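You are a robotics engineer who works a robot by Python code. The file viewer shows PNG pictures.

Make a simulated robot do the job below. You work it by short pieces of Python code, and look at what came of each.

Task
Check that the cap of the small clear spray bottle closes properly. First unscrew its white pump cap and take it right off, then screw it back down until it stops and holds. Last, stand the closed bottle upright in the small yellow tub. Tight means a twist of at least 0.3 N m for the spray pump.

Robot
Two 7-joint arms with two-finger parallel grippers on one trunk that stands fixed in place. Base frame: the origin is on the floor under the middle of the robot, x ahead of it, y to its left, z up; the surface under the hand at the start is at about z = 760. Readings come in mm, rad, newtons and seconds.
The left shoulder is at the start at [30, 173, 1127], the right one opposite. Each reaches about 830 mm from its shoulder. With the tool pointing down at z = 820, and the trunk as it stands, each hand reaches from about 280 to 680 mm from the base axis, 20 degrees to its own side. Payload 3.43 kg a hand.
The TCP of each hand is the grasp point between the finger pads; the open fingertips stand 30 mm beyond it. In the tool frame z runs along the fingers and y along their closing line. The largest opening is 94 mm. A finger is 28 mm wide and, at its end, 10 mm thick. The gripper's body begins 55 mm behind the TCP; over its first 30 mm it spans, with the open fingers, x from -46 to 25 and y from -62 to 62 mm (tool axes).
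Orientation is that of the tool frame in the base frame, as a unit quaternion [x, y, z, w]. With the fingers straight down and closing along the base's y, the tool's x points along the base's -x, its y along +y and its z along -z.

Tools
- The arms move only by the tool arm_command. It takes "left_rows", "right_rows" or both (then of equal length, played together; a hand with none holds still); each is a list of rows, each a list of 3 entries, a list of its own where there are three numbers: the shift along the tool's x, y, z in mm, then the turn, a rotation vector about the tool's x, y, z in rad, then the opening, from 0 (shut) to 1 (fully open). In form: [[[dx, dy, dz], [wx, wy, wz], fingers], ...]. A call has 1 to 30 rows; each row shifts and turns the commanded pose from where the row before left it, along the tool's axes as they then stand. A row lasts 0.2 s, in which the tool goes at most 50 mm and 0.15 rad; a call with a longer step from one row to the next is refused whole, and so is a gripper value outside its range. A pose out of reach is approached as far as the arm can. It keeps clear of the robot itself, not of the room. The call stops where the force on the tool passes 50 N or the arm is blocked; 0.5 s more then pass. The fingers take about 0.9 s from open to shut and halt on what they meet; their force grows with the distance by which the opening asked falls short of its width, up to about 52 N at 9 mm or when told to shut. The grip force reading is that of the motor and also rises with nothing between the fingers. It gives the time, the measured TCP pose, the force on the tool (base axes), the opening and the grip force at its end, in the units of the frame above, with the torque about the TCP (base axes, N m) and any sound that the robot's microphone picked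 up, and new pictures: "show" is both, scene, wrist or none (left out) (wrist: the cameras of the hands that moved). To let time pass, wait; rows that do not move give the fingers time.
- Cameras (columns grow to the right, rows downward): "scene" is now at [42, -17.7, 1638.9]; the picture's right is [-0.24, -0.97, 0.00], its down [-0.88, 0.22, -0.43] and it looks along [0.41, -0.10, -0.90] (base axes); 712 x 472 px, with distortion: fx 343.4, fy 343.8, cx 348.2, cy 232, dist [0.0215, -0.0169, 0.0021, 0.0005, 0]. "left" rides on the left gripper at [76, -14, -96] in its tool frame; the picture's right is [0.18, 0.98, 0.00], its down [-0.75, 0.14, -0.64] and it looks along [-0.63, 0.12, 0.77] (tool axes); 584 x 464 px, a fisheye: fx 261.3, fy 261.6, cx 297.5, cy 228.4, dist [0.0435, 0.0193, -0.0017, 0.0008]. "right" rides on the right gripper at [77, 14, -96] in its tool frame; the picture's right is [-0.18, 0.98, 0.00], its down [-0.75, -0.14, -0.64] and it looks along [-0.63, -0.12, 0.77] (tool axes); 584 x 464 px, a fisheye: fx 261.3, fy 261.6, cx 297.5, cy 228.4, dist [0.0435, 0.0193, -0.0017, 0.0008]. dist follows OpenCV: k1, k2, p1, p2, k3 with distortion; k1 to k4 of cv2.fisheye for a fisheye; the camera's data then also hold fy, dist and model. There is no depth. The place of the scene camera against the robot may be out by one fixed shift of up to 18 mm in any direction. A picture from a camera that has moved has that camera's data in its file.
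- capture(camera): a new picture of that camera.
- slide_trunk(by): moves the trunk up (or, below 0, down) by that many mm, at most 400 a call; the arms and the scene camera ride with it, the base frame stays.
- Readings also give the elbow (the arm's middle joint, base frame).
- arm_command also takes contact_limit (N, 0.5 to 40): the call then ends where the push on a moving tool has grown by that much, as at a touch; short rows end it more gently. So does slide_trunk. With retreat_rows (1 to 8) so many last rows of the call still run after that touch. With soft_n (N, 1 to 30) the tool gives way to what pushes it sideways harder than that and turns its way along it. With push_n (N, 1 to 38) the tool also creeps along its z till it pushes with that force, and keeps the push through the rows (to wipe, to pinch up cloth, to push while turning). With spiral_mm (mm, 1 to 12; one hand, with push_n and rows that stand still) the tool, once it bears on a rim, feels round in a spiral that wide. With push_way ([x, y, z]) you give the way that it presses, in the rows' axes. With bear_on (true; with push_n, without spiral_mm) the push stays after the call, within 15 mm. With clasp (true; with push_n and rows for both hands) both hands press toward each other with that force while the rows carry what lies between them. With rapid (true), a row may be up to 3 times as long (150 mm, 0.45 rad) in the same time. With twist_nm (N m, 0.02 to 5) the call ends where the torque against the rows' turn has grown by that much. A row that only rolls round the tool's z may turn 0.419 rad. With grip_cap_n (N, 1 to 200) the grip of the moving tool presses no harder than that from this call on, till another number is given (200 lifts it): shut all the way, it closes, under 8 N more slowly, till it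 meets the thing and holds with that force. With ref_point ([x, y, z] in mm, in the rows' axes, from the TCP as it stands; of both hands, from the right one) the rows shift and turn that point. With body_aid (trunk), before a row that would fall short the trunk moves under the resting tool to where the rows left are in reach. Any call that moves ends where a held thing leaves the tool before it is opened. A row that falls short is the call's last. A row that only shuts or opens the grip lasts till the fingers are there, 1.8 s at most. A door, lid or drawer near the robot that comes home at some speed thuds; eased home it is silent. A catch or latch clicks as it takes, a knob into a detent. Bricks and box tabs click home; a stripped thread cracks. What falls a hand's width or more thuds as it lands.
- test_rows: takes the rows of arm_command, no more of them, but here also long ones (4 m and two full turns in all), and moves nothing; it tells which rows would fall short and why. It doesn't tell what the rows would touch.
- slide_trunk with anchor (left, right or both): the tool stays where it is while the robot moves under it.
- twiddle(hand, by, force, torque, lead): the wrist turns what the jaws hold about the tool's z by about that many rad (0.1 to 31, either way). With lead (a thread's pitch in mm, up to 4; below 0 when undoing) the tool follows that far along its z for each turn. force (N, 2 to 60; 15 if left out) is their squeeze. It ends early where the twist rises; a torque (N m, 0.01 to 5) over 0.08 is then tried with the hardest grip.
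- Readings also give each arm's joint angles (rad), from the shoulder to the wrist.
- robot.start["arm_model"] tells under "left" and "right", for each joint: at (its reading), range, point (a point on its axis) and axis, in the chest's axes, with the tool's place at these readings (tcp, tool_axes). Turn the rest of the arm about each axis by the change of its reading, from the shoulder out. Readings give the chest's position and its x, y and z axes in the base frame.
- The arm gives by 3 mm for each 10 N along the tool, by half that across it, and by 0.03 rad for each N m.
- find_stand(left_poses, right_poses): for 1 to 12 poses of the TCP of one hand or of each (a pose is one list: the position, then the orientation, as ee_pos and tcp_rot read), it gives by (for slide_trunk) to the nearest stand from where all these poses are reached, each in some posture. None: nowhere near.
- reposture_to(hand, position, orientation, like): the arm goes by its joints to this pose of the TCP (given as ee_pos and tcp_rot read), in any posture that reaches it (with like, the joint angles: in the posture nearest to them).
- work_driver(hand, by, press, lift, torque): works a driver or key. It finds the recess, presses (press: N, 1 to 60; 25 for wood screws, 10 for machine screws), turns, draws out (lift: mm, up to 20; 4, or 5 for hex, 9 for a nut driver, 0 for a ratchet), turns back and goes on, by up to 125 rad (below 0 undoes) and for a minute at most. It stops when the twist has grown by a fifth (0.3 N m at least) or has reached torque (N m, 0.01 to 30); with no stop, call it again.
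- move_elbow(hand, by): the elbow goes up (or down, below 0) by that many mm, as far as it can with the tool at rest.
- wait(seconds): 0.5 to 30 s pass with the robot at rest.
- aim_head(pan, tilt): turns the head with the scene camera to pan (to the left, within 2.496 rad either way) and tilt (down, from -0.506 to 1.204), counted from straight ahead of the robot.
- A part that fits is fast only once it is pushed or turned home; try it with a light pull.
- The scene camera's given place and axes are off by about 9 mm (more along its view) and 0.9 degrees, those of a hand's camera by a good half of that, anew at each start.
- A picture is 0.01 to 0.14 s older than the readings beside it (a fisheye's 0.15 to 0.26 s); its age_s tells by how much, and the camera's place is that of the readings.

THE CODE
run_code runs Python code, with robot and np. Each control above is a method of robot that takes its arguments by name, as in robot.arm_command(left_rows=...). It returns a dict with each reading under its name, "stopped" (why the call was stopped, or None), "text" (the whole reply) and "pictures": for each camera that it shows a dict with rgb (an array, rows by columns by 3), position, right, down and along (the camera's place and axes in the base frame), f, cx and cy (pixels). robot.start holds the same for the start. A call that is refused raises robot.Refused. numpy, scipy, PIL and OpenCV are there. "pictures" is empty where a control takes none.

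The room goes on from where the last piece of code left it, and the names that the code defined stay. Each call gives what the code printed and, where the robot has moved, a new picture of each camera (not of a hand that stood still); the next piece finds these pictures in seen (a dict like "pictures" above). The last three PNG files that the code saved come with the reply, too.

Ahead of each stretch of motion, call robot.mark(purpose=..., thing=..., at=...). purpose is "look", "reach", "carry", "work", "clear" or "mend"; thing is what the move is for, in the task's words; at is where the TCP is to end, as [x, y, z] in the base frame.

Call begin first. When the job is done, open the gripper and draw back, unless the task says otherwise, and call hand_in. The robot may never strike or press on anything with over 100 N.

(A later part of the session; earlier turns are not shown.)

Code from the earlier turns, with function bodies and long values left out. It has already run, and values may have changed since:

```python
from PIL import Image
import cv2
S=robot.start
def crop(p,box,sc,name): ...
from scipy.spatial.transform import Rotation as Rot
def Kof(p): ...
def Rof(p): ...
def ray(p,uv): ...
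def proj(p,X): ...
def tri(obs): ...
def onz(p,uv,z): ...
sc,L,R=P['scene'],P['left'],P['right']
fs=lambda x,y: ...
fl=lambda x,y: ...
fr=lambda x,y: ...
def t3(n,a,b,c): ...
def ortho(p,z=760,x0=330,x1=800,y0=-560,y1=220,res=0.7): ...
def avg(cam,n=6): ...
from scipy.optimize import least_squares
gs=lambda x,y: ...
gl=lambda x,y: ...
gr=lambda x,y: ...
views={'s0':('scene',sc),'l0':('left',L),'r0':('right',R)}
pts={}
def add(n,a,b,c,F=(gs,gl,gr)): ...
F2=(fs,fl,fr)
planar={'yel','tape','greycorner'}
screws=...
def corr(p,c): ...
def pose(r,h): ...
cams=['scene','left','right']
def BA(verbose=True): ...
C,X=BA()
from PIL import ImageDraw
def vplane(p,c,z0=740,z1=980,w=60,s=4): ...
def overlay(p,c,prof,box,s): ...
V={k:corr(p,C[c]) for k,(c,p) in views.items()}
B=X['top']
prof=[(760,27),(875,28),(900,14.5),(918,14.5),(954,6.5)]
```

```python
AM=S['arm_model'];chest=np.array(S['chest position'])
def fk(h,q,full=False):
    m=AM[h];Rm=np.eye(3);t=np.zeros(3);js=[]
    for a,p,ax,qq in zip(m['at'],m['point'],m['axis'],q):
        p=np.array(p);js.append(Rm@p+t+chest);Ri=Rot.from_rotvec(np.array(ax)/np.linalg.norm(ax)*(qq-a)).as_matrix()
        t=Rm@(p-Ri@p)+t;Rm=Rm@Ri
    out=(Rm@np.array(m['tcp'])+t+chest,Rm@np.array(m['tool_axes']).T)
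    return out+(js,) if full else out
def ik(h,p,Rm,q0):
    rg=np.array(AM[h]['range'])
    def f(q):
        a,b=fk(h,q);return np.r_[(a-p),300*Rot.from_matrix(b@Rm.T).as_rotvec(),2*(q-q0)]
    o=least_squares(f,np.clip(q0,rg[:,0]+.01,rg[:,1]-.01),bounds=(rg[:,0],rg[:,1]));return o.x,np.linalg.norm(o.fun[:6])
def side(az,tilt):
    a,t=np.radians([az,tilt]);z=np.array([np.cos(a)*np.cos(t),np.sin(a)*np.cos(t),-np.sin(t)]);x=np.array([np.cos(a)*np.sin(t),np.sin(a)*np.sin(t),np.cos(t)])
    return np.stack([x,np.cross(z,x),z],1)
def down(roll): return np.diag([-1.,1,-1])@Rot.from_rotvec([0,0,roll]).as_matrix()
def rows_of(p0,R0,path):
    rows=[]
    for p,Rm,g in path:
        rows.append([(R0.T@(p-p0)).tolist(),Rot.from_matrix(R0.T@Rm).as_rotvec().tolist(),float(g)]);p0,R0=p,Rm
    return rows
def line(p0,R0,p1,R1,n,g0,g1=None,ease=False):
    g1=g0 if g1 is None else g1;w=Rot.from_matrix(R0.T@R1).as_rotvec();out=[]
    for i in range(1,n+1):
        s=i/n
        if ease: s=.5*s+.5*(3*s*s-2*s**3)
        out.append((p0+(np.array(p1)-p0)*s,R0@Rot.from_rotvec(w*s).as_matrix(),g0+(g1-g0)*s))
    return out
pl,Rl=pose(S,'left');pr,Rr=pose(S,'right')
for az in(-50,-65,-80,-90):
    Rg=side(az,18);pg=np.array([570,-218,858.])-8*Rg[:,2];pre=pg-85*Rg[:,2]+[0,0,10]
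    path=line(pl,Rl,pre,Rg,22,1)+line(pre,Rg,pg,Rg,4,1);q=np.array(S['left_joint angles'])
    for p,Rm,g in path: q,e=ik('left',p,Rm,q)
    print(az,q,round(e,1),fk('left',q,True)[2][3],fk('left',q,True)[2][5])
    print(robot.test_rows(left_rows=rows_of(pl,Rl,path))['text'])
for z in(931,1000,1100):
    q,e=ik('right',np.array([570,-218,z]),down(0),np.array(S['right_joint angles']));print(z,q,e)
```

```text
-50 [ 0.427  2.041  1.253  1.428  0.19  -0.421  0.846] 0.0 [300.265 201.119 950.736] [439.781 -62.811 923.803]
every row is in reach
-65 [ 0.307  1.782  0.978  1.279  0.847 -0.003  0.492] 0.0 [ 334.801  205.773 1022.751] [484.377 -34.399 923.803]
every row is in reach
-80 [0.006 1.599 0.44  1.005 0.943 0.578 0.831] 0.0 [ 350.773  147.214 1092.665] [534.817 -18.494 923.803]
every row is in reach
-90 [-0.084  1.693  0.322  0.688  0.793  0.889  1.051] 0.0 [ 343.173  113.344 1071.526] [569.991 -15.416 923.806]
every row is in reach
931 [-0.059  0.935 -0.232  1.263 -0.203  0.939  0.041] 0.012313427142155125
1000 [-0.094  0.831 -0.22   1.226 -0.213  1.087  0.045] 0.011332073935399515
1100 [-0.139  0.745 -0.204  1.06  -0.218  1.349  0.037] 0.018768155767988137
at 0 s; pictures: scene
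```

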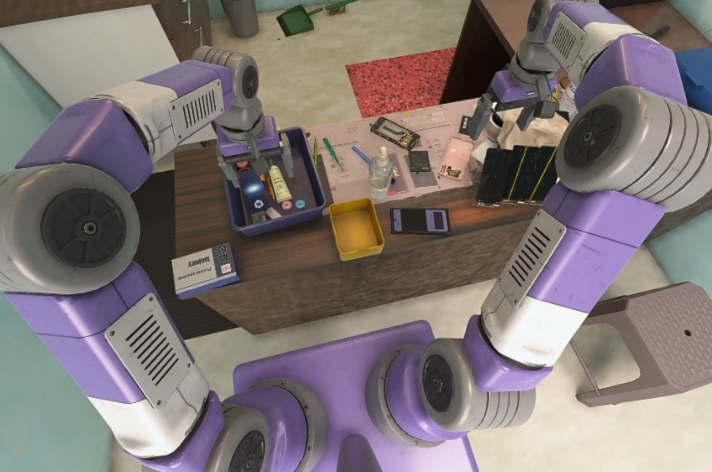

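```python
Rg=side(-86,18);pg=np.array([570,-218,858.])-8*Rg[:,2];pre=pg-85*Rg[:,2]+[0,0,5]
ROLL=2.7
abv=np.array([570,-218,1005.]);gp=np.array([570,-218,932.])
pL=line(pl,Rl,pre,Rg,8,1)+line(pre,Rg,pg,Rg,2,1)+[(pg,Rg,1)]*14
pR=line(pr,Rr,abv,down(ROLL),8,1,.6)+line(abv,down(ROLL),gp,down(ROLL),2,.6,.3)+[(gp,down(ROLL-.4*i),.3) for i in range(1,15)]
print(robot.test_rows(left_rows=rows_of(pl,Rl,pL),right_rows=rows_of(pr,Rr,pR))['text'])
print(pre,pg)
```

```text
every row is in reach
[ 563.83  -129.767  891.739] [ 569.469 -210.41   860.472]
at 0 s; pictures: scene
```

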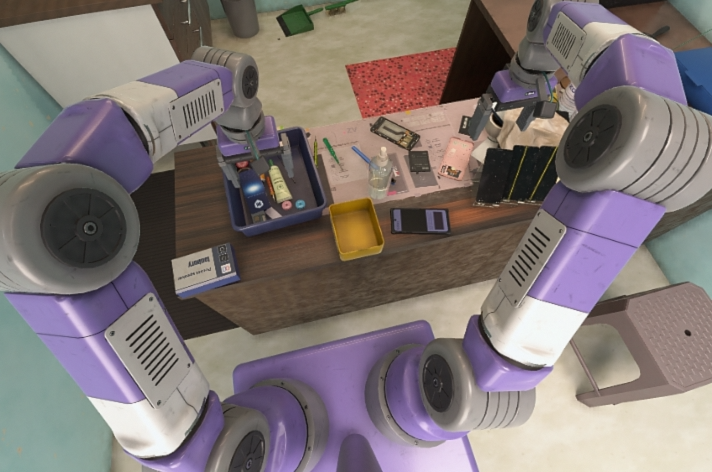

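```python
pL=line(pl,Rl,pre,Rg,24,1,ease=True);pR=line(pr,Rr,abv,down(ROLL),24,1,.6,ease=True)
robot.mark(purpose='reach',thing='small clear spray bottle (left hand) and its white pump cap (right hand)',at=pg.tolist())
r=robot.arm_command(left_rows=rows_of(pl,Rl,pL),right_rows=rows_of(pr,Rr,pR),show='both');print(r['text']);r1=r
```

```text
clock: 5.3
left_ee_pos: [564.3, -130.0, 891.5]
left_tcp_rot: [0.592, -0.552, 0.427, 0.402]
left_force: [-0.2, -0.1, 0.3]
left_moment: [0.0, 0.0, 0.02]
left_grip_width: 94.1
left_grip_force: 0.0
left_joint angles: [0.112, 1.422, 0.358, 1.143, 0.857, 0.766, 0.878]
left_elbow: [352.1, 201.0, 1131.3]
right_ee_pos: [570.5, -216.0, 1006.1]
right_tcp_rot: [0.976, 0.218, 0.0, -0.001]
right_force: [0.3, -0.4, -0.9]
right_moment: [0.01, 0.01, -0.03]
right_grip_width: 56.9
right_grip_force: 0.0
right_joint angles: [-0.358, 0.927, -0.726, 1.222, 0.239, 1.103, 2.477]
right_elbow: [293.1, -163.5, 1317.0]
left joints allow a turn about the tool's z of: [4.887, -2.269]
right joints allow a turn about the tool's z of: [0.873, -6.109]
trunk travel left (down, up): [-244.0, 166.0]
chest position: [-0.8, 0.2, 1126.9]
chest axes: [[1.0, 0.0, 0.0001], [0.0, 1.0, 0.0], [-0.0001, 0.0, 1.0]]
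head pan, tilt: [-0.241, 1.131]
at 5 s; pictures: scene, right, left
```

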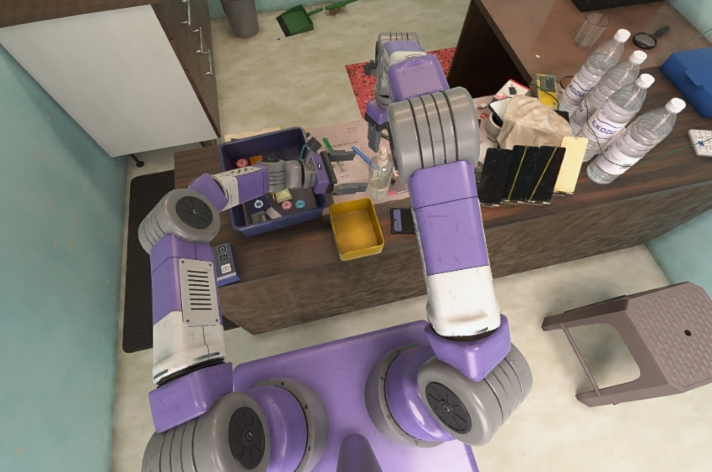

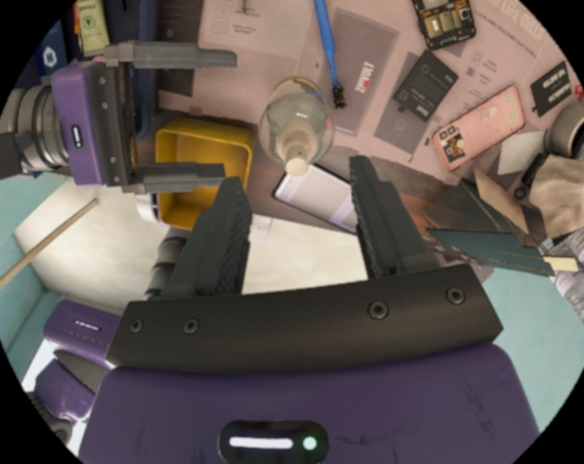

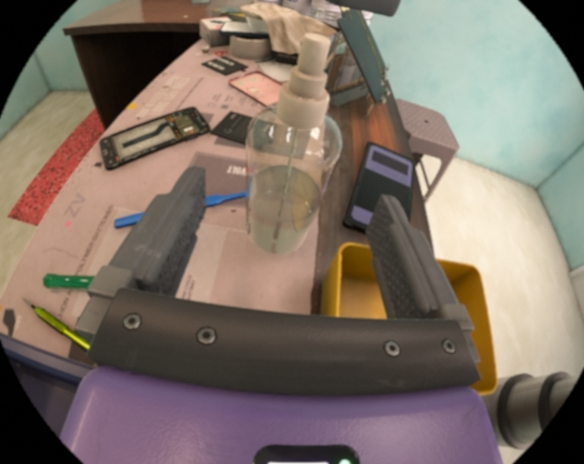

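```python
L1,R1=seen['left'],seen['right']
views['l1']=('left',L1);views['r1']=('right',R1)
V={k:corr(p,C[c]) for k,(c,p) in views.items()}
def marks(p,box,s,name):
    im=Image.fromarray(p['rgb']).crop(box);im=im.resize((im.width*s,im.height*s),Image.BICUBIC);dr=ImageDraw.Draw(im)
    for n,x in X.items():
        u,v=(proj(p,x)[0]+.5-np.array(box[:2]))*s;dr.ellipse([u-1,v-1,u+1,v+1],fill='lime');dr.text((u+12,v+8),n,fill='lime')
    im.save(name)
marks(V['l1'],(100,10,500,300),3,'a.png');marks(V['r1'],(140,0,540,290),3,'b.png')
Image.fromarray(np.hstack([vplane(V[k],B,z0=800,z1=980,w=50,s=6) for k in('l1','r1')])).save('c.png')
```

```text
at 5 s; pictures: a.png, b.png, c.png
```

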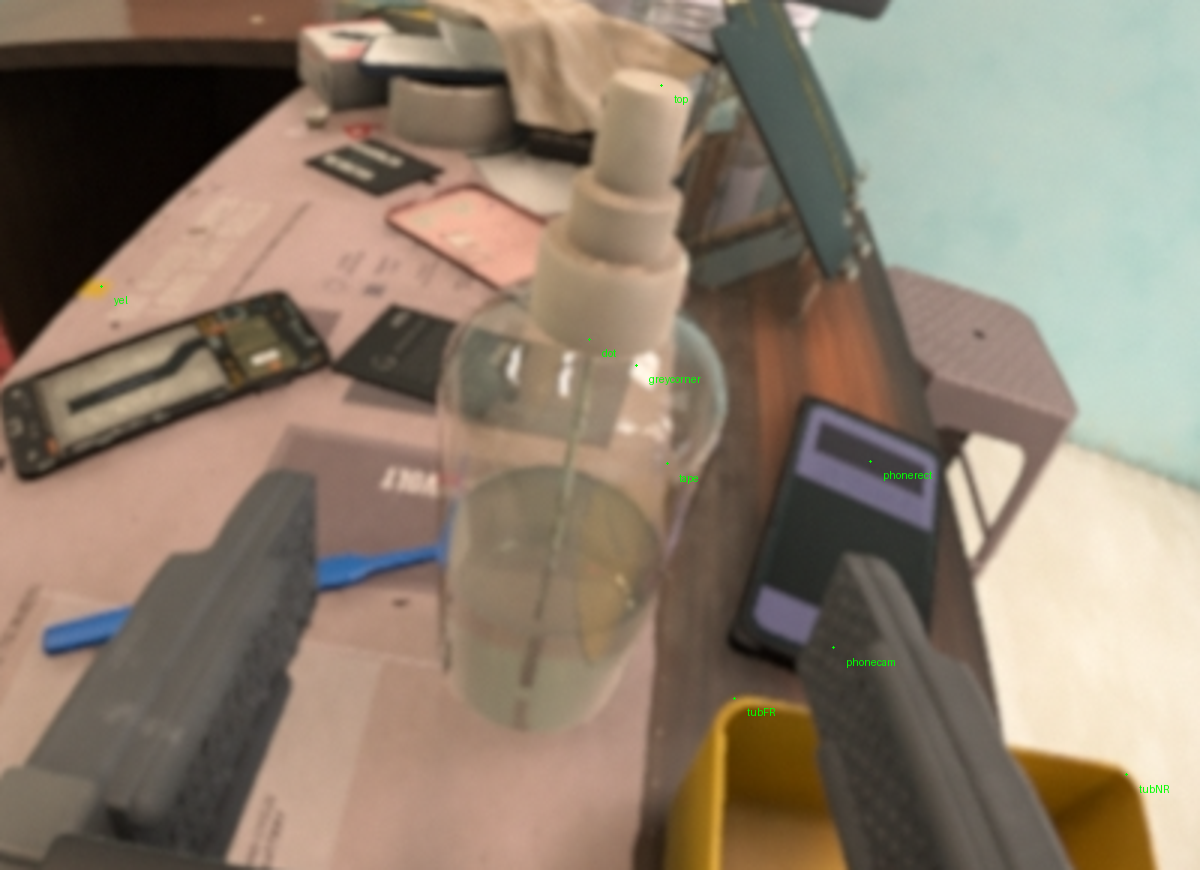

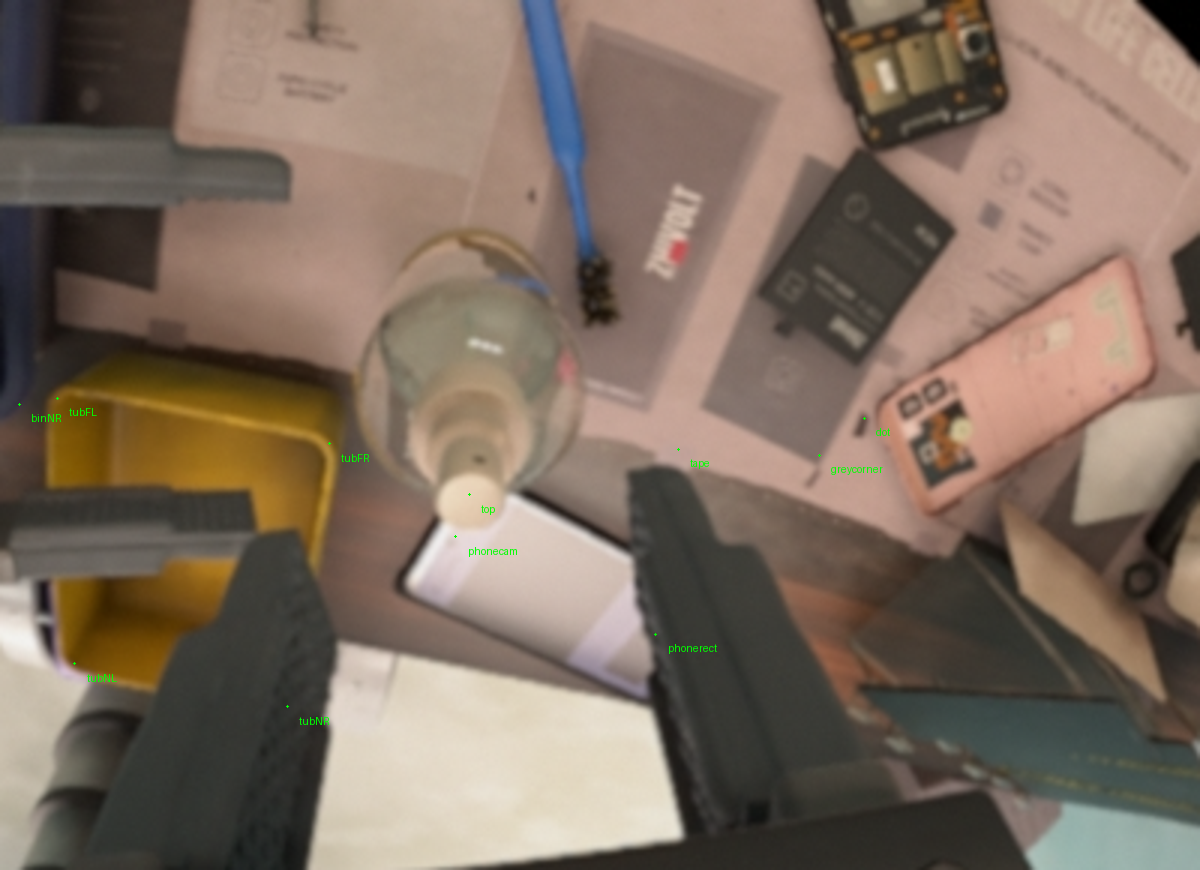

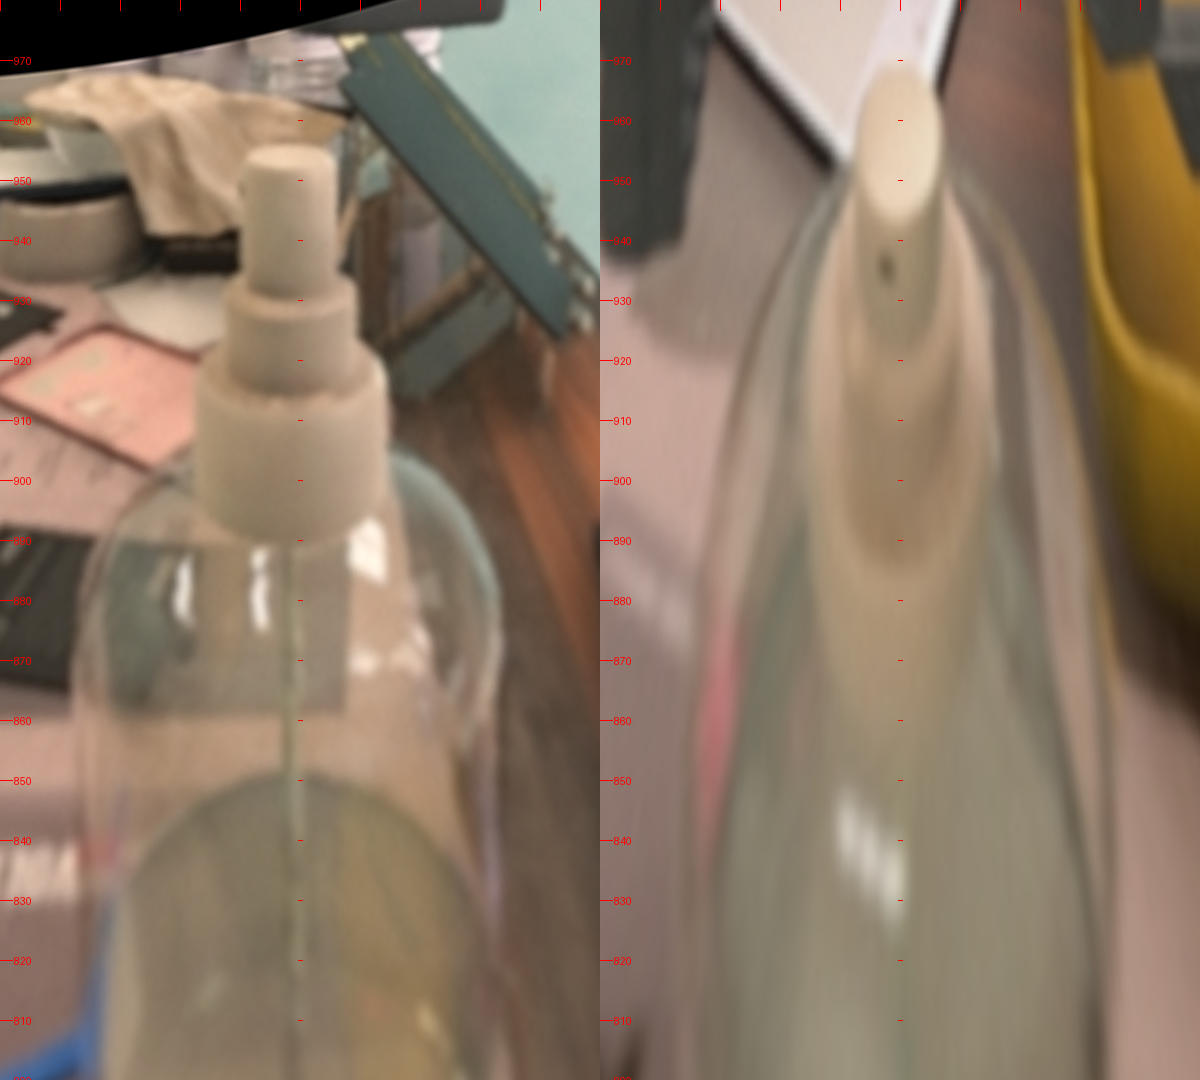

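```python
hl=lambda x,y:(x/3+100-.5,y/3+10-.5);hr=lambda x,y:(x/3+140-.5,y/3-.5)
pts['top']['l1']=hl(652,82);pts['top']['r1']=hr(470.5,501)
pts['yel']['l1']=hl(95,288);pts['phonerect']['l1']=hl(870,460);pts['tubFR']['l1']=hl(731,706);pts['tubNR']['l1']=hl(1127,773)
pts['dot']['r1']=hr(862,426);pts['greycorner']['r1']=hr(817,464);pts['tubFR']['r1']=hr(329,446);pts['tubFL']['r1']=hr(56,400)
pts['speck']={'l1':hl(400,602),'r1':hr(531,196)};planar.add('speck')
pts['cardcorner']={'l1':hl(290,425),'r1':hr(781,96)};planar.add('cardcorner')
pts['batt1']={'l1':hl(331,367),'r1':hr(862,149),'r0':gr(444,585),'s0':gs(836,244)}
pts['batt2']={'l1':hl(394,304),'r1':hr(956,231),'r0':gr(357,581),'s0':gs(912,243)}
C,X=BA();V={k:corr(p,C[c]) for k,(c,p) in views.items()};B=X['top']
Image.fromarray(np.hstack([vplane(V[k],B,z0=800,z1=980,w=50,s=6) for k in('l1','r1')])).save('c.png')
prof=[(762,32),(860,34),(878,34),(897,15.7),(919,15.7),(933,11),(954.5,7.5)]
overlay(V['l1'],B,prof,(225,20,365,265),5).save('b.png')
overlay(V['r1'],B,prof,(240,60,360,190),8).save('a.png')
```

```text
41.241639791053345 {'scene': array([-11.987,   2.894,  -4.532,   0.007,  -0.005,  -0.011]), 'left': array([ 6.56 , -0.575, -4.333,  0.02 ,  0.003,  0.011]), 'right': array([-3.305,  4.619, -1.986, -0.005,  0.008, -0.001])} [ 37.985  30.273 -78.981  38.087  16.551 -79.054 760.635]
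cyan [567.171  18.424 773.785]
pinkb [572.951  56.688 772.22 ]
redb [745.781 167.58  780.403]
logo [583.657 133.089 790.573]
glow [641.872 142.309 788.402]
yel [ 851.035 -399.641  760.696]
phonerect [ 425.266 -357.858  771.889]
tape [ 525.862 -330.634  760.699]
dot [ 571.631 -413.839  762.688]
greycorner [ 545.097 -401.648  760.701]
binNR [509.82  -46.973 831.179]
binFR [789.272 -27.2   838.046]
binNL [493.879 189.344 835.425]
box [404.421 236.029 801.675]
top [ 568.788 -215.886  956.094]
phonecam [ 455.591 -238.734  770.593]
tubFR [ 512.61  -173.039  821.061]
tubFL [512.216 -60.243 823.761]
tubNL [369.157 -61.695 821.165]
tubNR [ 369.402 -174.127  822.144]
speck [ 619.947 -227.908  760.61 ]
cardcorner [ 694.764 -312.582  760.482]
batt1 [ 688.494 -352.875  764.165]
batt2 [ 674.98  -411.485  765.372]
s0 {'glow': [1.7, -0.0], 'binNR': [0.9, 1.1], 'binFR': [-1.0, 0.2], 'tubFR': [-1.2, 0.1]}
l0 {'binNR': [0.3, -1.3], 'tubFR': [0.7, -1.1]}
r0 {'binNR': [0.3, 3.1], 'top': [1.1, 0.3]}
l1 {}
r1 {}
left [[-0.5, -0.0], [-0.0, -0.1], [0.2, 0.1], [-0.1, 0.0]]
right [[-0.1, 0.0], [0.2, 0.2], [-0.1, -0.2], [-0.4, -0.0]]
at 5 s; pictures: c.png, b.png, a.png
```

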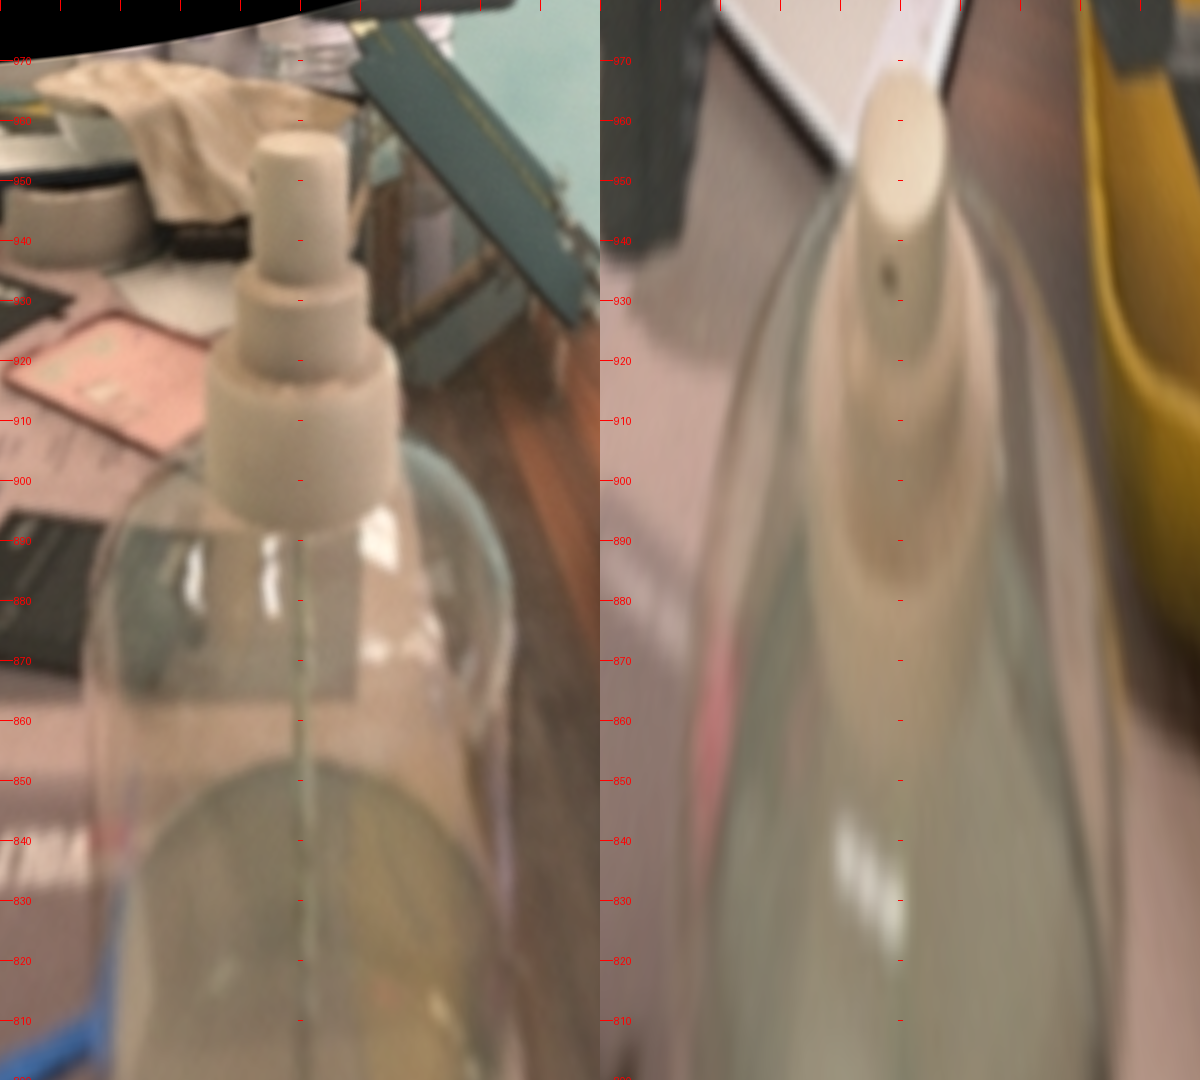

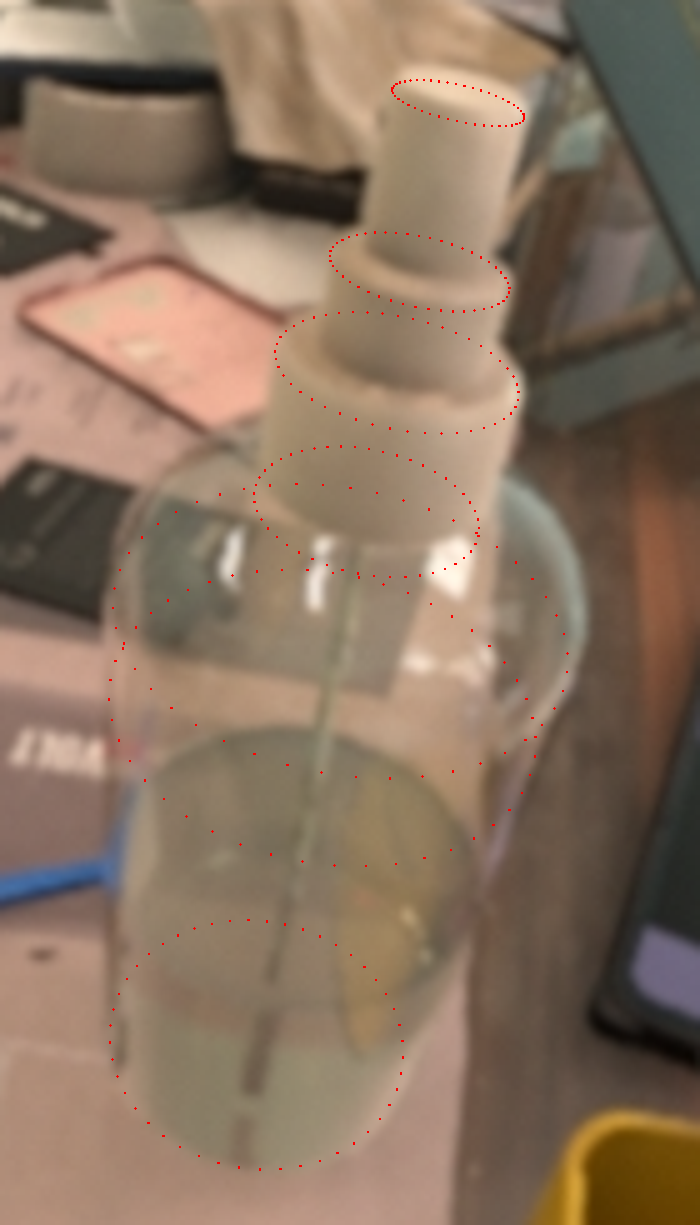

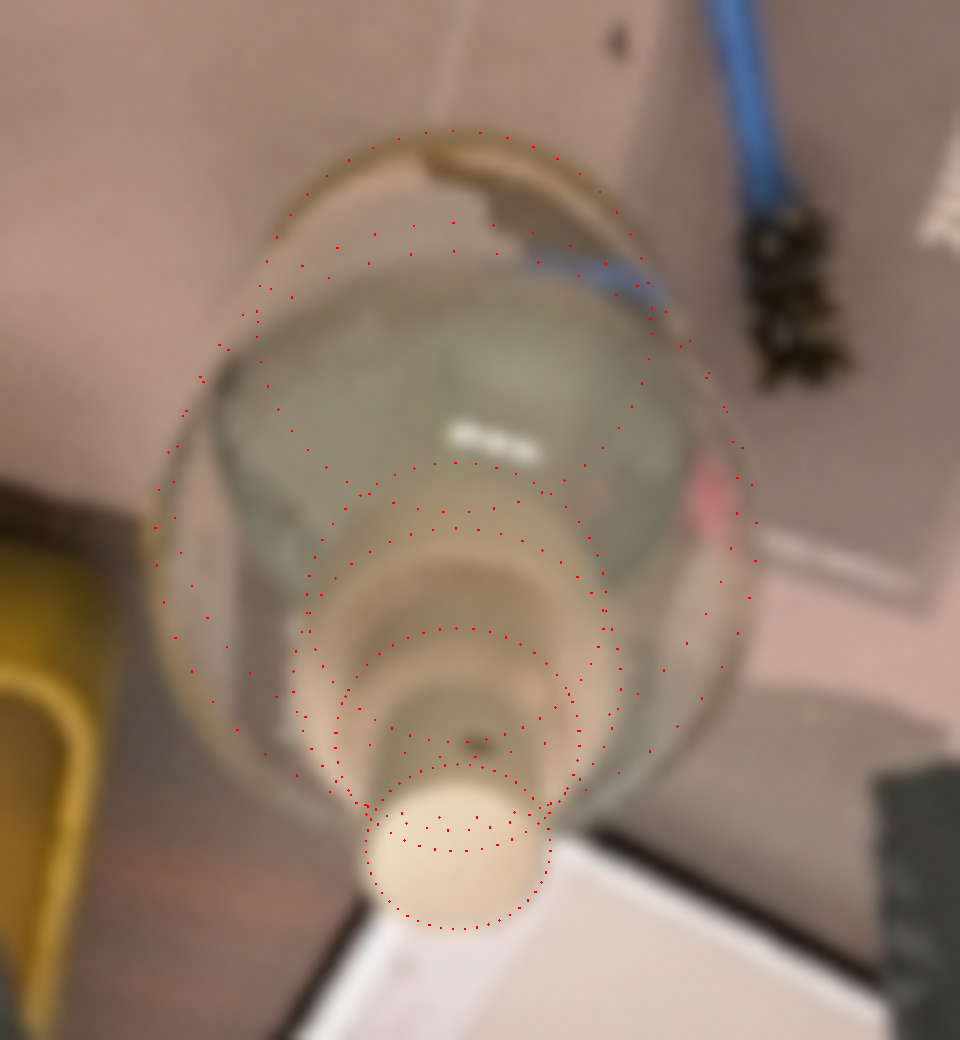

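```python
for rr,pp in((S,S['pictures']),(r1,r1['pictures']),(r1,seen)):
    for h in('left','right'):
        p0,R0=pose(rr,h);print(h,R0.T@(pp[h]['position']-p0),R0.T@pp[h]['along'],fk(h,rr[h+'_joint angles'])[0]-p0)
def BA(verbose=True):
    names=list(pts);vk=list(views);nv=len(vk)
    X0=[tri([(views[k][1],uv) for k,uv in pts[n].items()])[0] for n in names]
    x0=np.r_[np.zeros(18),25,40,-69,25,22,-69,760,np.zeros(6*nv),np.ravel(X0)]
    def un(x):
        C={c:x[6*i:6*i+6] for i,c in enumerate(cams)};E=x[25:25+6*nv].reshape(-1,6)
        V={k:corr(views[k][1],C[views[k][0]]+E[j]) for j,k in enumerate(vk)};return C,E,V,x[25+6*nv:].reshape(-1,3)
    def res(x,det=False):
        C,E,V,X=un(x);r=list((E/np.array([.8]*3+[.002]*3)).ravel());D={}
        for c,s in zip(cams,[1,.55,.55]): r+=list(C[c][:3]/(7*s))+list(C[c][3:]/(0.012*s))
        for k in V:
            idx=[i for i,n in enumerate(names) if k in pts[n]]
            if not idx: continue
            e=proj(V[k],X[idx])-np.array([pts[names[i]][k] for i in idx])
            w=np.array([1.5 if names[i][:3] in('bin','tub','glo') else .5 for i in idx])
            r+=list((e/w[:,None]).ravel()); D[k]={names[i]:ee.round(1).tolist() for i,ee in zip(idx,e)}
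        for i,n in enumerate(names):
            if n in planar: r.append((X[i,2]-x[24])/.5)
        r.append((x[24]-760)/3)
        a=x[18:24];T=np.array([[a[0],-a[1],a[2]],[a[3],-a[4],a[5]],[a[3],a[4],a[5]],[a[0],a[1],a[2]]]);r.append((a[0]-24)/1.5)
        for h,k in(('left','l0'),('right','r0')):
            p0,R0=pose(S,h);p0=views[k][1]['position']-R0@np.array([76.5,-14 if h=='left' else 14,-96])
            e=proj(corr(views[k][1],C[h]),p0+T@R0.T)-screws[h];r+=list(e.ravel()/1.0);D[h]=e.round(1).tolist()
        return D if det else np.array(r)
    o=least_squares(res,x0,x_scale='jac',loss='soft_l1',f_scale=2)
    C,E,V,X=un(o.x);X=dict(zip(names,X))
    if verbose:
        print(o.cost,C,o.x[18:25]);print(E);[print(n,X[n]) for n in X if n[:3] in('top','tub','bin')]
        for k,v in res(o.x,True).items(): print(k,v if not isinstance(v,dict) else {a:b for a,b in v.items() if max(map(abs,b))>.9})
    return C,X,V
C,X,V=BA()
```

```text
left [ 74.4 -14.5 -96.1] [-0.632  0.118  0.766] [ 0.115 -1.317 -0.717]
right [ 77.373  13.755 -96.6  ] [-0.632 -0.118  0.766] [-0.808  0.377 -0.297]
left [ 76.053 -14.981 -96.306] [-0.631  0.116  0.767] [-0.041 -0.48  -0.265]
right [ 75.717  15.831 -97.798] [-0.632 -0.115  0.767] [-0.807 -0.865 -0.75 ]
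left [ 76.053 -14.981 -96.306] [-0.631  0.116  0.767] [-0.041 -0.48  -0.265]
right [ 75.717  15.831 -97.798] [-0.632 -0.115  0.767] [-0.807 -0.865 -0.75 ]
24.27576594900834 {'scene': array([-9.442,  1.69 ,  4.523,  0.008, -0.007, -0.008]), 'left': array([ 3.077, -2.625,  1.2  ,  0.016,  0.002,  0.013]), 'right': array([ 0.028,  2.101,  1.619, -0.005,  0.002, -0.001])} [ 24.75   39.554 -67.306  24.84   21.65  -67.385 759.254]
[[-0.102  0.022  0.056  0.    -0.    -0.   ]
 [ 0.166  0.047 -0.538  0.001 -0.001 -0.001]
 [ 0.063  0.642  0.395 -0.002 -0.     0.002]
 [ 1.128 -0.066  0.33  -0.     0.002  0.002]
 [-0.07  -0.671 -0.095  0.001  0.001 -0.002]]
binNR [512.12  -49.256 829.22 ]
binFR [790.486 -30.442 835.64 ]
binNL [496.928 185.578 832.894]
top [ 570.363 -217.609  952.34 ]
tubFR [ 515.142 -174.644  819.323]
tubFL [514.585 -62.5   821.822]
tubNL [372.697 -63.303 819.518]
tubNR [ 373.075 -175.296  819.655]
s0 {'glow': [1.7, -0.0], 'binNR': [1.0, 1.0], 'tubFR': [-1.1, -0.2]}
l0 {'binNR': [0.3, -1.1]}
r0 {'binNR': [0.3, 2.7]}
l1 {}
r1 {}
left [[-0.2, 0.3], [-0.0, 0.1], [-0.0, -0.2], [-0.3, -0.4]]
right [[-0.0, -0.2], [-0.1, 0.2], [-0.0, -0.0], [0.1, 0.1]]
at 5 s; pictures: none, as the robot has not moved
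```

```python
B=np.array([570.3,-217.6,953.])
cmd={'left':(pre,Rg,1.),'right':(abv,down(ROLL),.6)}
def go(left=None,right=None,**kw):
    a={}
    for h,pa in(('left',left),('right',right)):
        if pa: a[h+'_rows']=rows_of(cmd[h][0],cmd[h][1],pa)
    r=robot.arm_command(**a,**kw)
    for h,pa in(('left',left),('right',right)):
        if pa: cmd[h]=pa[-1] if not r['stopped'] else pose(r,h)+(pa[-1][2],)
    print('STOPPED',r['stopped']);print('\n'.join(l for l in r['text'].split('\n') if not l.startswith(('chest axes','head','trunk'))));return r
pg=np.array([570.3,-217.6,857.])-7*Rg[:,2];gp=np.array([570.3,-217.6,932.])
robot.mark(purpose='reach',thing='small clear spray bottle (left hand) and its white pump cap (right hand)',at=pg.tolist())
r=go(left=line(pre,Rg,pg,Rg,8,1,ease=True),right=line(abv,down(ROLL),gp,down(ROLL),8,.6,.5,ease=True))
if not r['stopped'] and np.linalg.norm(r['left_force'])<3:
    r=go(left=[(pg,Rg,.55),(pg,Rg,.55),(pg,Rg,.55)],grip_cap_n=35,show='both')
r2=r
```

```text
STOPPED None
clock: 7.8
left_ee_pos: [571.5, -210.5, 860.1]
left_tcp_rot: [0.592, -0.552, 0.428, 0.402]
left_force: [0.0, 0.0, -0.1]
left_moment: [0.01, 0.0, 0.02]
left_grip_width: 94.1
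left_grip_force: 0.0
left_joint angles: [-0.061, 1.651, 0.347, 0.81, 0.853, 0.773, 0.983]
left_elbow: [345.3, 122.5, 1084.2]
right_ee_pos: [570.5, -217.4, 932.4]
right_tcp_rot: [0.976, 0.216, -0.001, 0.0]
right_force: [0.3, -0.2, 0.4]
right_moment: [0.05, 0.0, -0.01]
right_grip_width: 47.2
right_grip_force: 0.1
right_joint angles: [-0.298, 1.033, -0.688, 1.258, 0.281, 0.955, 2.454]
right_elbow: [313.4, -162.5, 1281.4]
left joints allow a turn about the tool's z of: [4.538, -2.094]
right joints allow a turn about the tool's z of: [0.873, -6.109]
chest position: [-0.7, 0.2, 1126.9]
STOPPED None
clock: 9.8
left_ee_pos: [571.3, -210.4, 860.3]
left_tcp_rot: [0.592, -0.552, 0.429, 0.401]
left_force: [-0.5, 0.4, 0.0]
left_mean force: [-0.09, 0.06, 0.02]
left_moment: [-0.03, 0.0, 0.02]
left_grip_width: 70.3
left_grip_force: 30.6
left_joint angles: [-0.059, 1.649, 0.351, 0.817, 0.855, 0.768, 0.976]
left_elbow: [345.5, 125.3, 1082.5]
right_ee_pos: [570.5, -217.4, 932.5]
right_tcp_rot: [0.976, 0.216, -0.001, 0.0]
right_force: [-0.1, 0.4, 0.0]
right_mean force: [0.04, 0.1, 0.01]
right_moment: [0.06, 0.01, -0.01]
right_grip_width: 47.2
right_grip_force: 0.0
right_joint angles: [-0.298, 1.033, -0.688, 1.258, 0.281, 0.955, 2.454]
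right_elbow: [313.4, -162.5, 1281.4]
left joints allow a turn about the tool's z of: [4.538, -2.094]
chest position: [-0.7, 0.2, 1126.9]
at 10 s; pictures: scene, right, left
```

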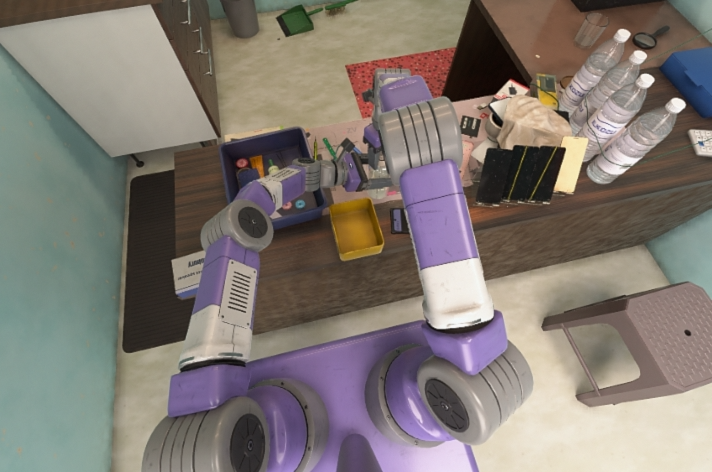

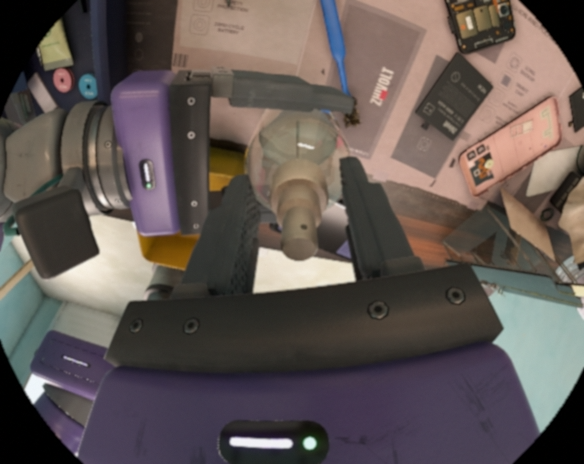

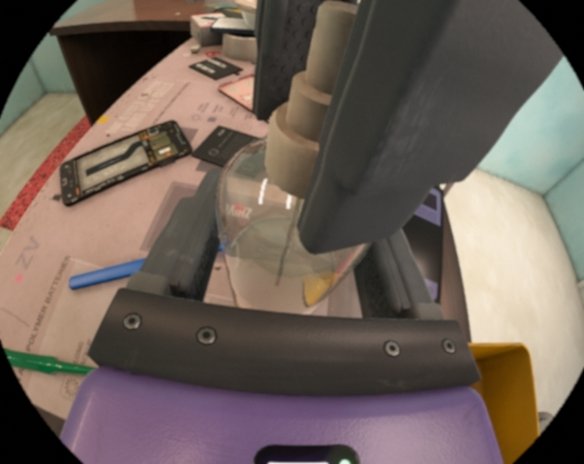

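```python
def tooloverlay(p,tp,tR,w,c,prof,box,s):
    im=overlay(p,c,prof,box,s);dr=ImageDraw.Draw(im)
    for sg in(-1,1):
        Q=np.array([[-14,sg*w/2,-10],[-14,sg*w/2,10],[-14,sg*w/2,30],[0,sg*w/2,30],[0,sg*w/2,27],[0,sg*w/2,30],[14,sg*w/2,30],[14,sg*w/2,10],[14,sg*w/2,-10]])
        uv=(proj(p,tp+Q@tR.T)+.5-np.array(box[:2]))*s;dr.line([tuple(u) for u in uv],fill='lime')
    return im
Lc,Rc=corr(seen['left'],C['left']),corr(seen['right'],C['right'])
prof=[(898,15.7),(918,15.7),(931,11),(953,7.5)]
tp,tR=pose(r,'right')
tooloverlay(Lc,tp,tR,47.2,B,prof,(200,0,440,270),4).save('a.png')
tooloverlay(Rc,tp,tR,47.2,B,prof,(210,110,390,290),6).save('b.png')
```

```text
at 10 s; pictures: a.png, b.png
```

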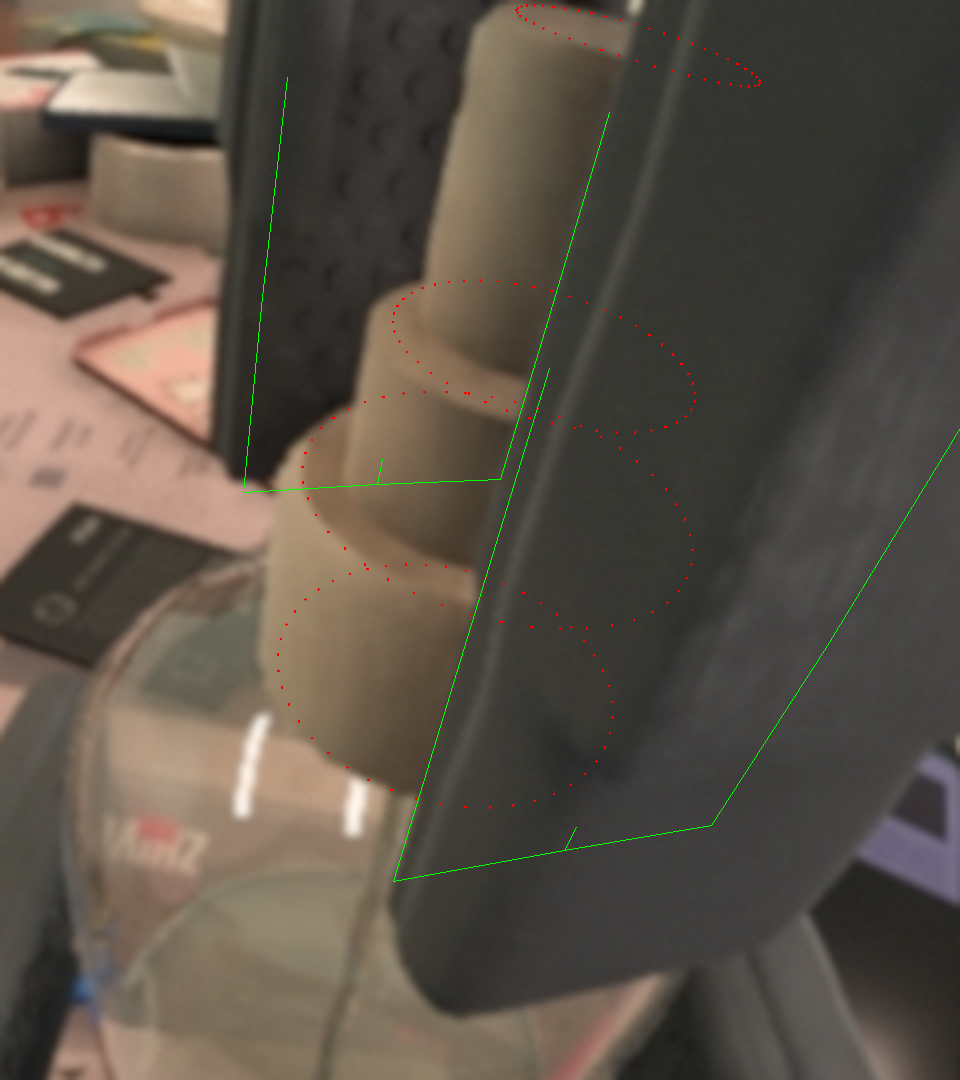

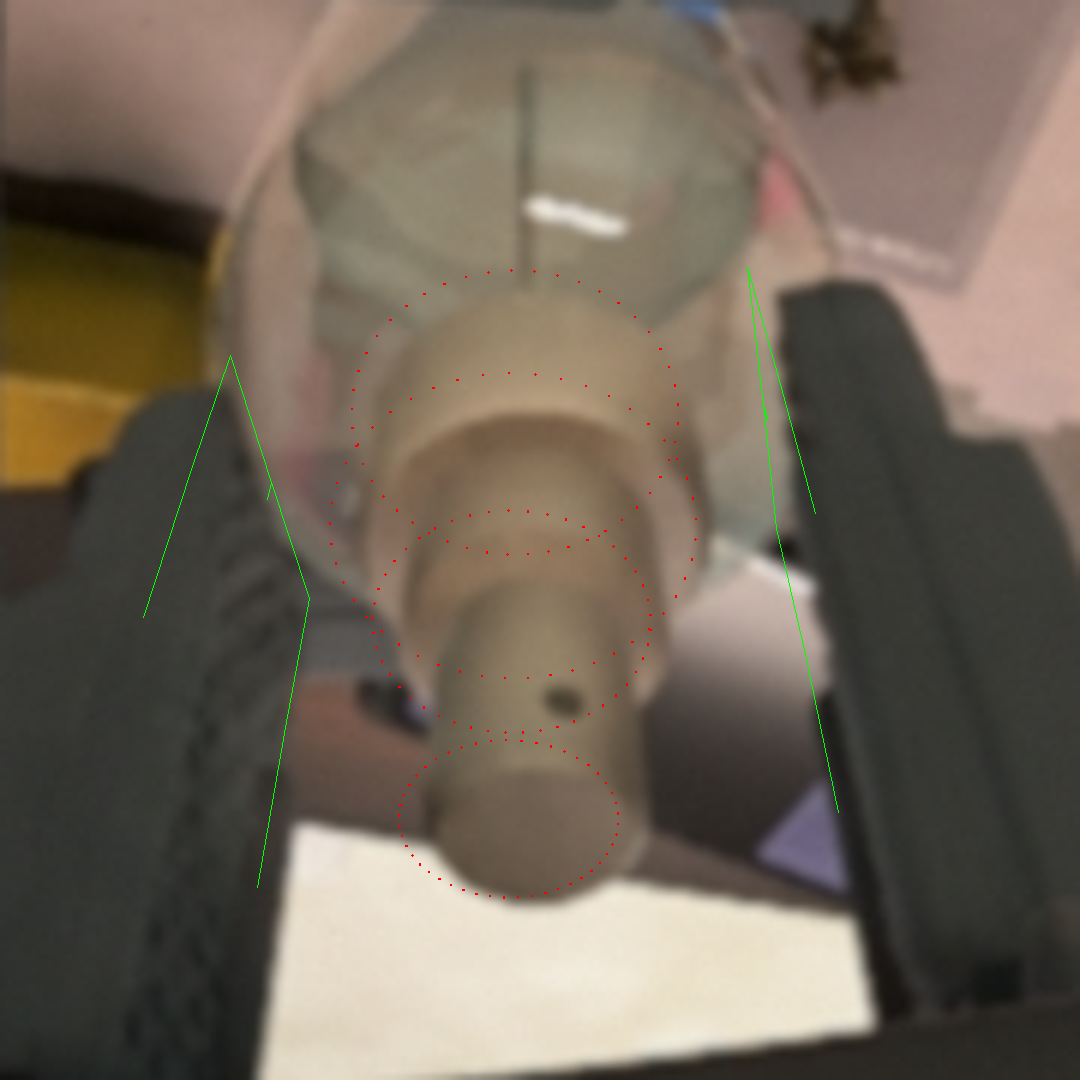

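```python
gp=gp+[.7,-.5,-.5]
robot.mark(purpose='reach',thing='white pump cap',at=gp.tolist())
r=go(right=[(gp,down(ROLL),.35),(gp,down(ROLL),.15),(gp,down(ROLL),.15),(gp,down(ROLL),.15)],grip_cap_n=50,show='wrist');r3=r
```

```text
STOPPED None
clock: 11.0
left_ee_pos: [571.3, -210.3, 860.3]
left_tcp_rot: [0.592, -0.552, 0.43, 0.401]
left_force: [-1.2, 0.5, 0.5]
left_mean force: [-0.21, 0.31, -0.07]
left_moment: [0.01, -0.02, -0.01]
left_grip_width: 70.3
left_grip_force: 30.5
left_joint angles: [-0.058, 1.649, 0.351, 0.817, 0.855, 0.768, 0.974]
left_elbow: [348.6, 125.9, 1084.1]
right_ee_pos: [570.8, -217.2, 932.6]
right_tcp_rot: [0.976, 0.216, -0.001, 0.0]
right_force: [0.3, -0.4, 0.1]
right_mean force: [0.17, -0.38, 0.17]
right_moment: [0.02, 0.01, 0.0]
right_grip_width: 29.5
right_grip_force: 51.9
right_joint angles: [-0.297, 1.038, -0.686, 1.253, 0.283, 0.956, 2.454]
right_elbow: [316.2, -162.2, 1283.1]
right joints allow a turn about the tool's z of: [0.873, -6.109]
chest position: [-0.7, 0.2, 1126.9]
at 11 s; pictures: scene, right
```

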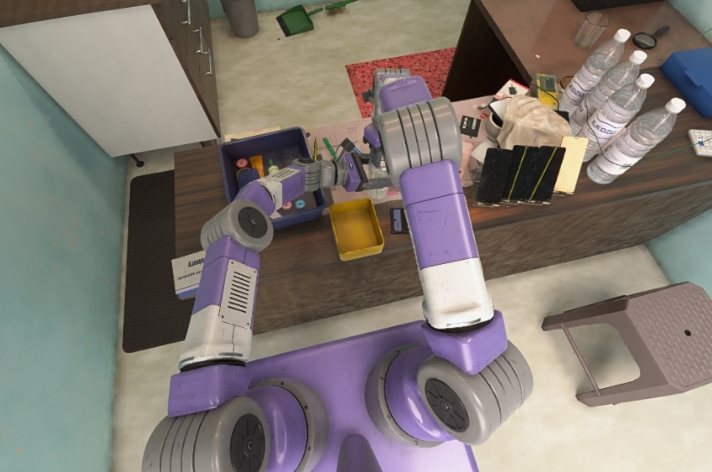

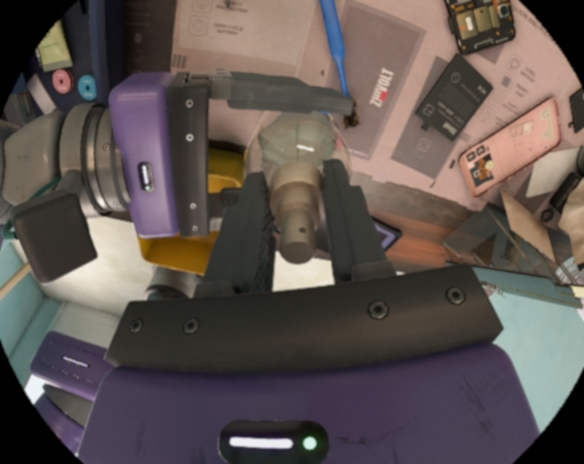

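```python
Lp=robot.capture(camera='left')['pictures']['left'];Lc=corr(Lp,C['left']);Rc=corr(seen['right'],C['right']);L3=Lp;R3=seen['right']
print(Lc['position'],Rc['position'])
box=(0,140,160,300);s=6
im=Image.fromarray(Rc['rgb']).crop(box).resize((960,960),Image.BICUBIC);dr=ImageDraw.Draw(im)
cs=np.array([[a,b,c] for a in(-18,18) for b in(-18,18) for c in(-26,0)]);W=Lc['position']+cs@Rof(Lc).T
uv=(proj(Rc,W)+.5-box[:2])*s
for i in range(8):
    for j in range(i):
        if (cs[i]!=cs[j]).sum()==1: dr.line([tuple(uv[i]),tuple(uv[j])],fill='lime')
print(W[:,2].max(),(Rc['position']+cs@Rof(Rc).T)[:,2].min());im.save('a.png');crop(Lp,(0,0,584,464),2,'b.png')
path=[(gp+[0,0,3*.3*i/2/np.pi],down(ROLL-.3*i),.15) for i in range(1,20)]
print(robot.test_rows(right_rows=rows_of(gp,down(ROLL),path))['text'])
```

```text
[ 578.722 -146.416  963.001] [ 645.042 -199.291 1028.111]
997.2136528913419 1016.4620904366201
every row is in reach
at 11 s; pictures: scene, a.png, b.png
```

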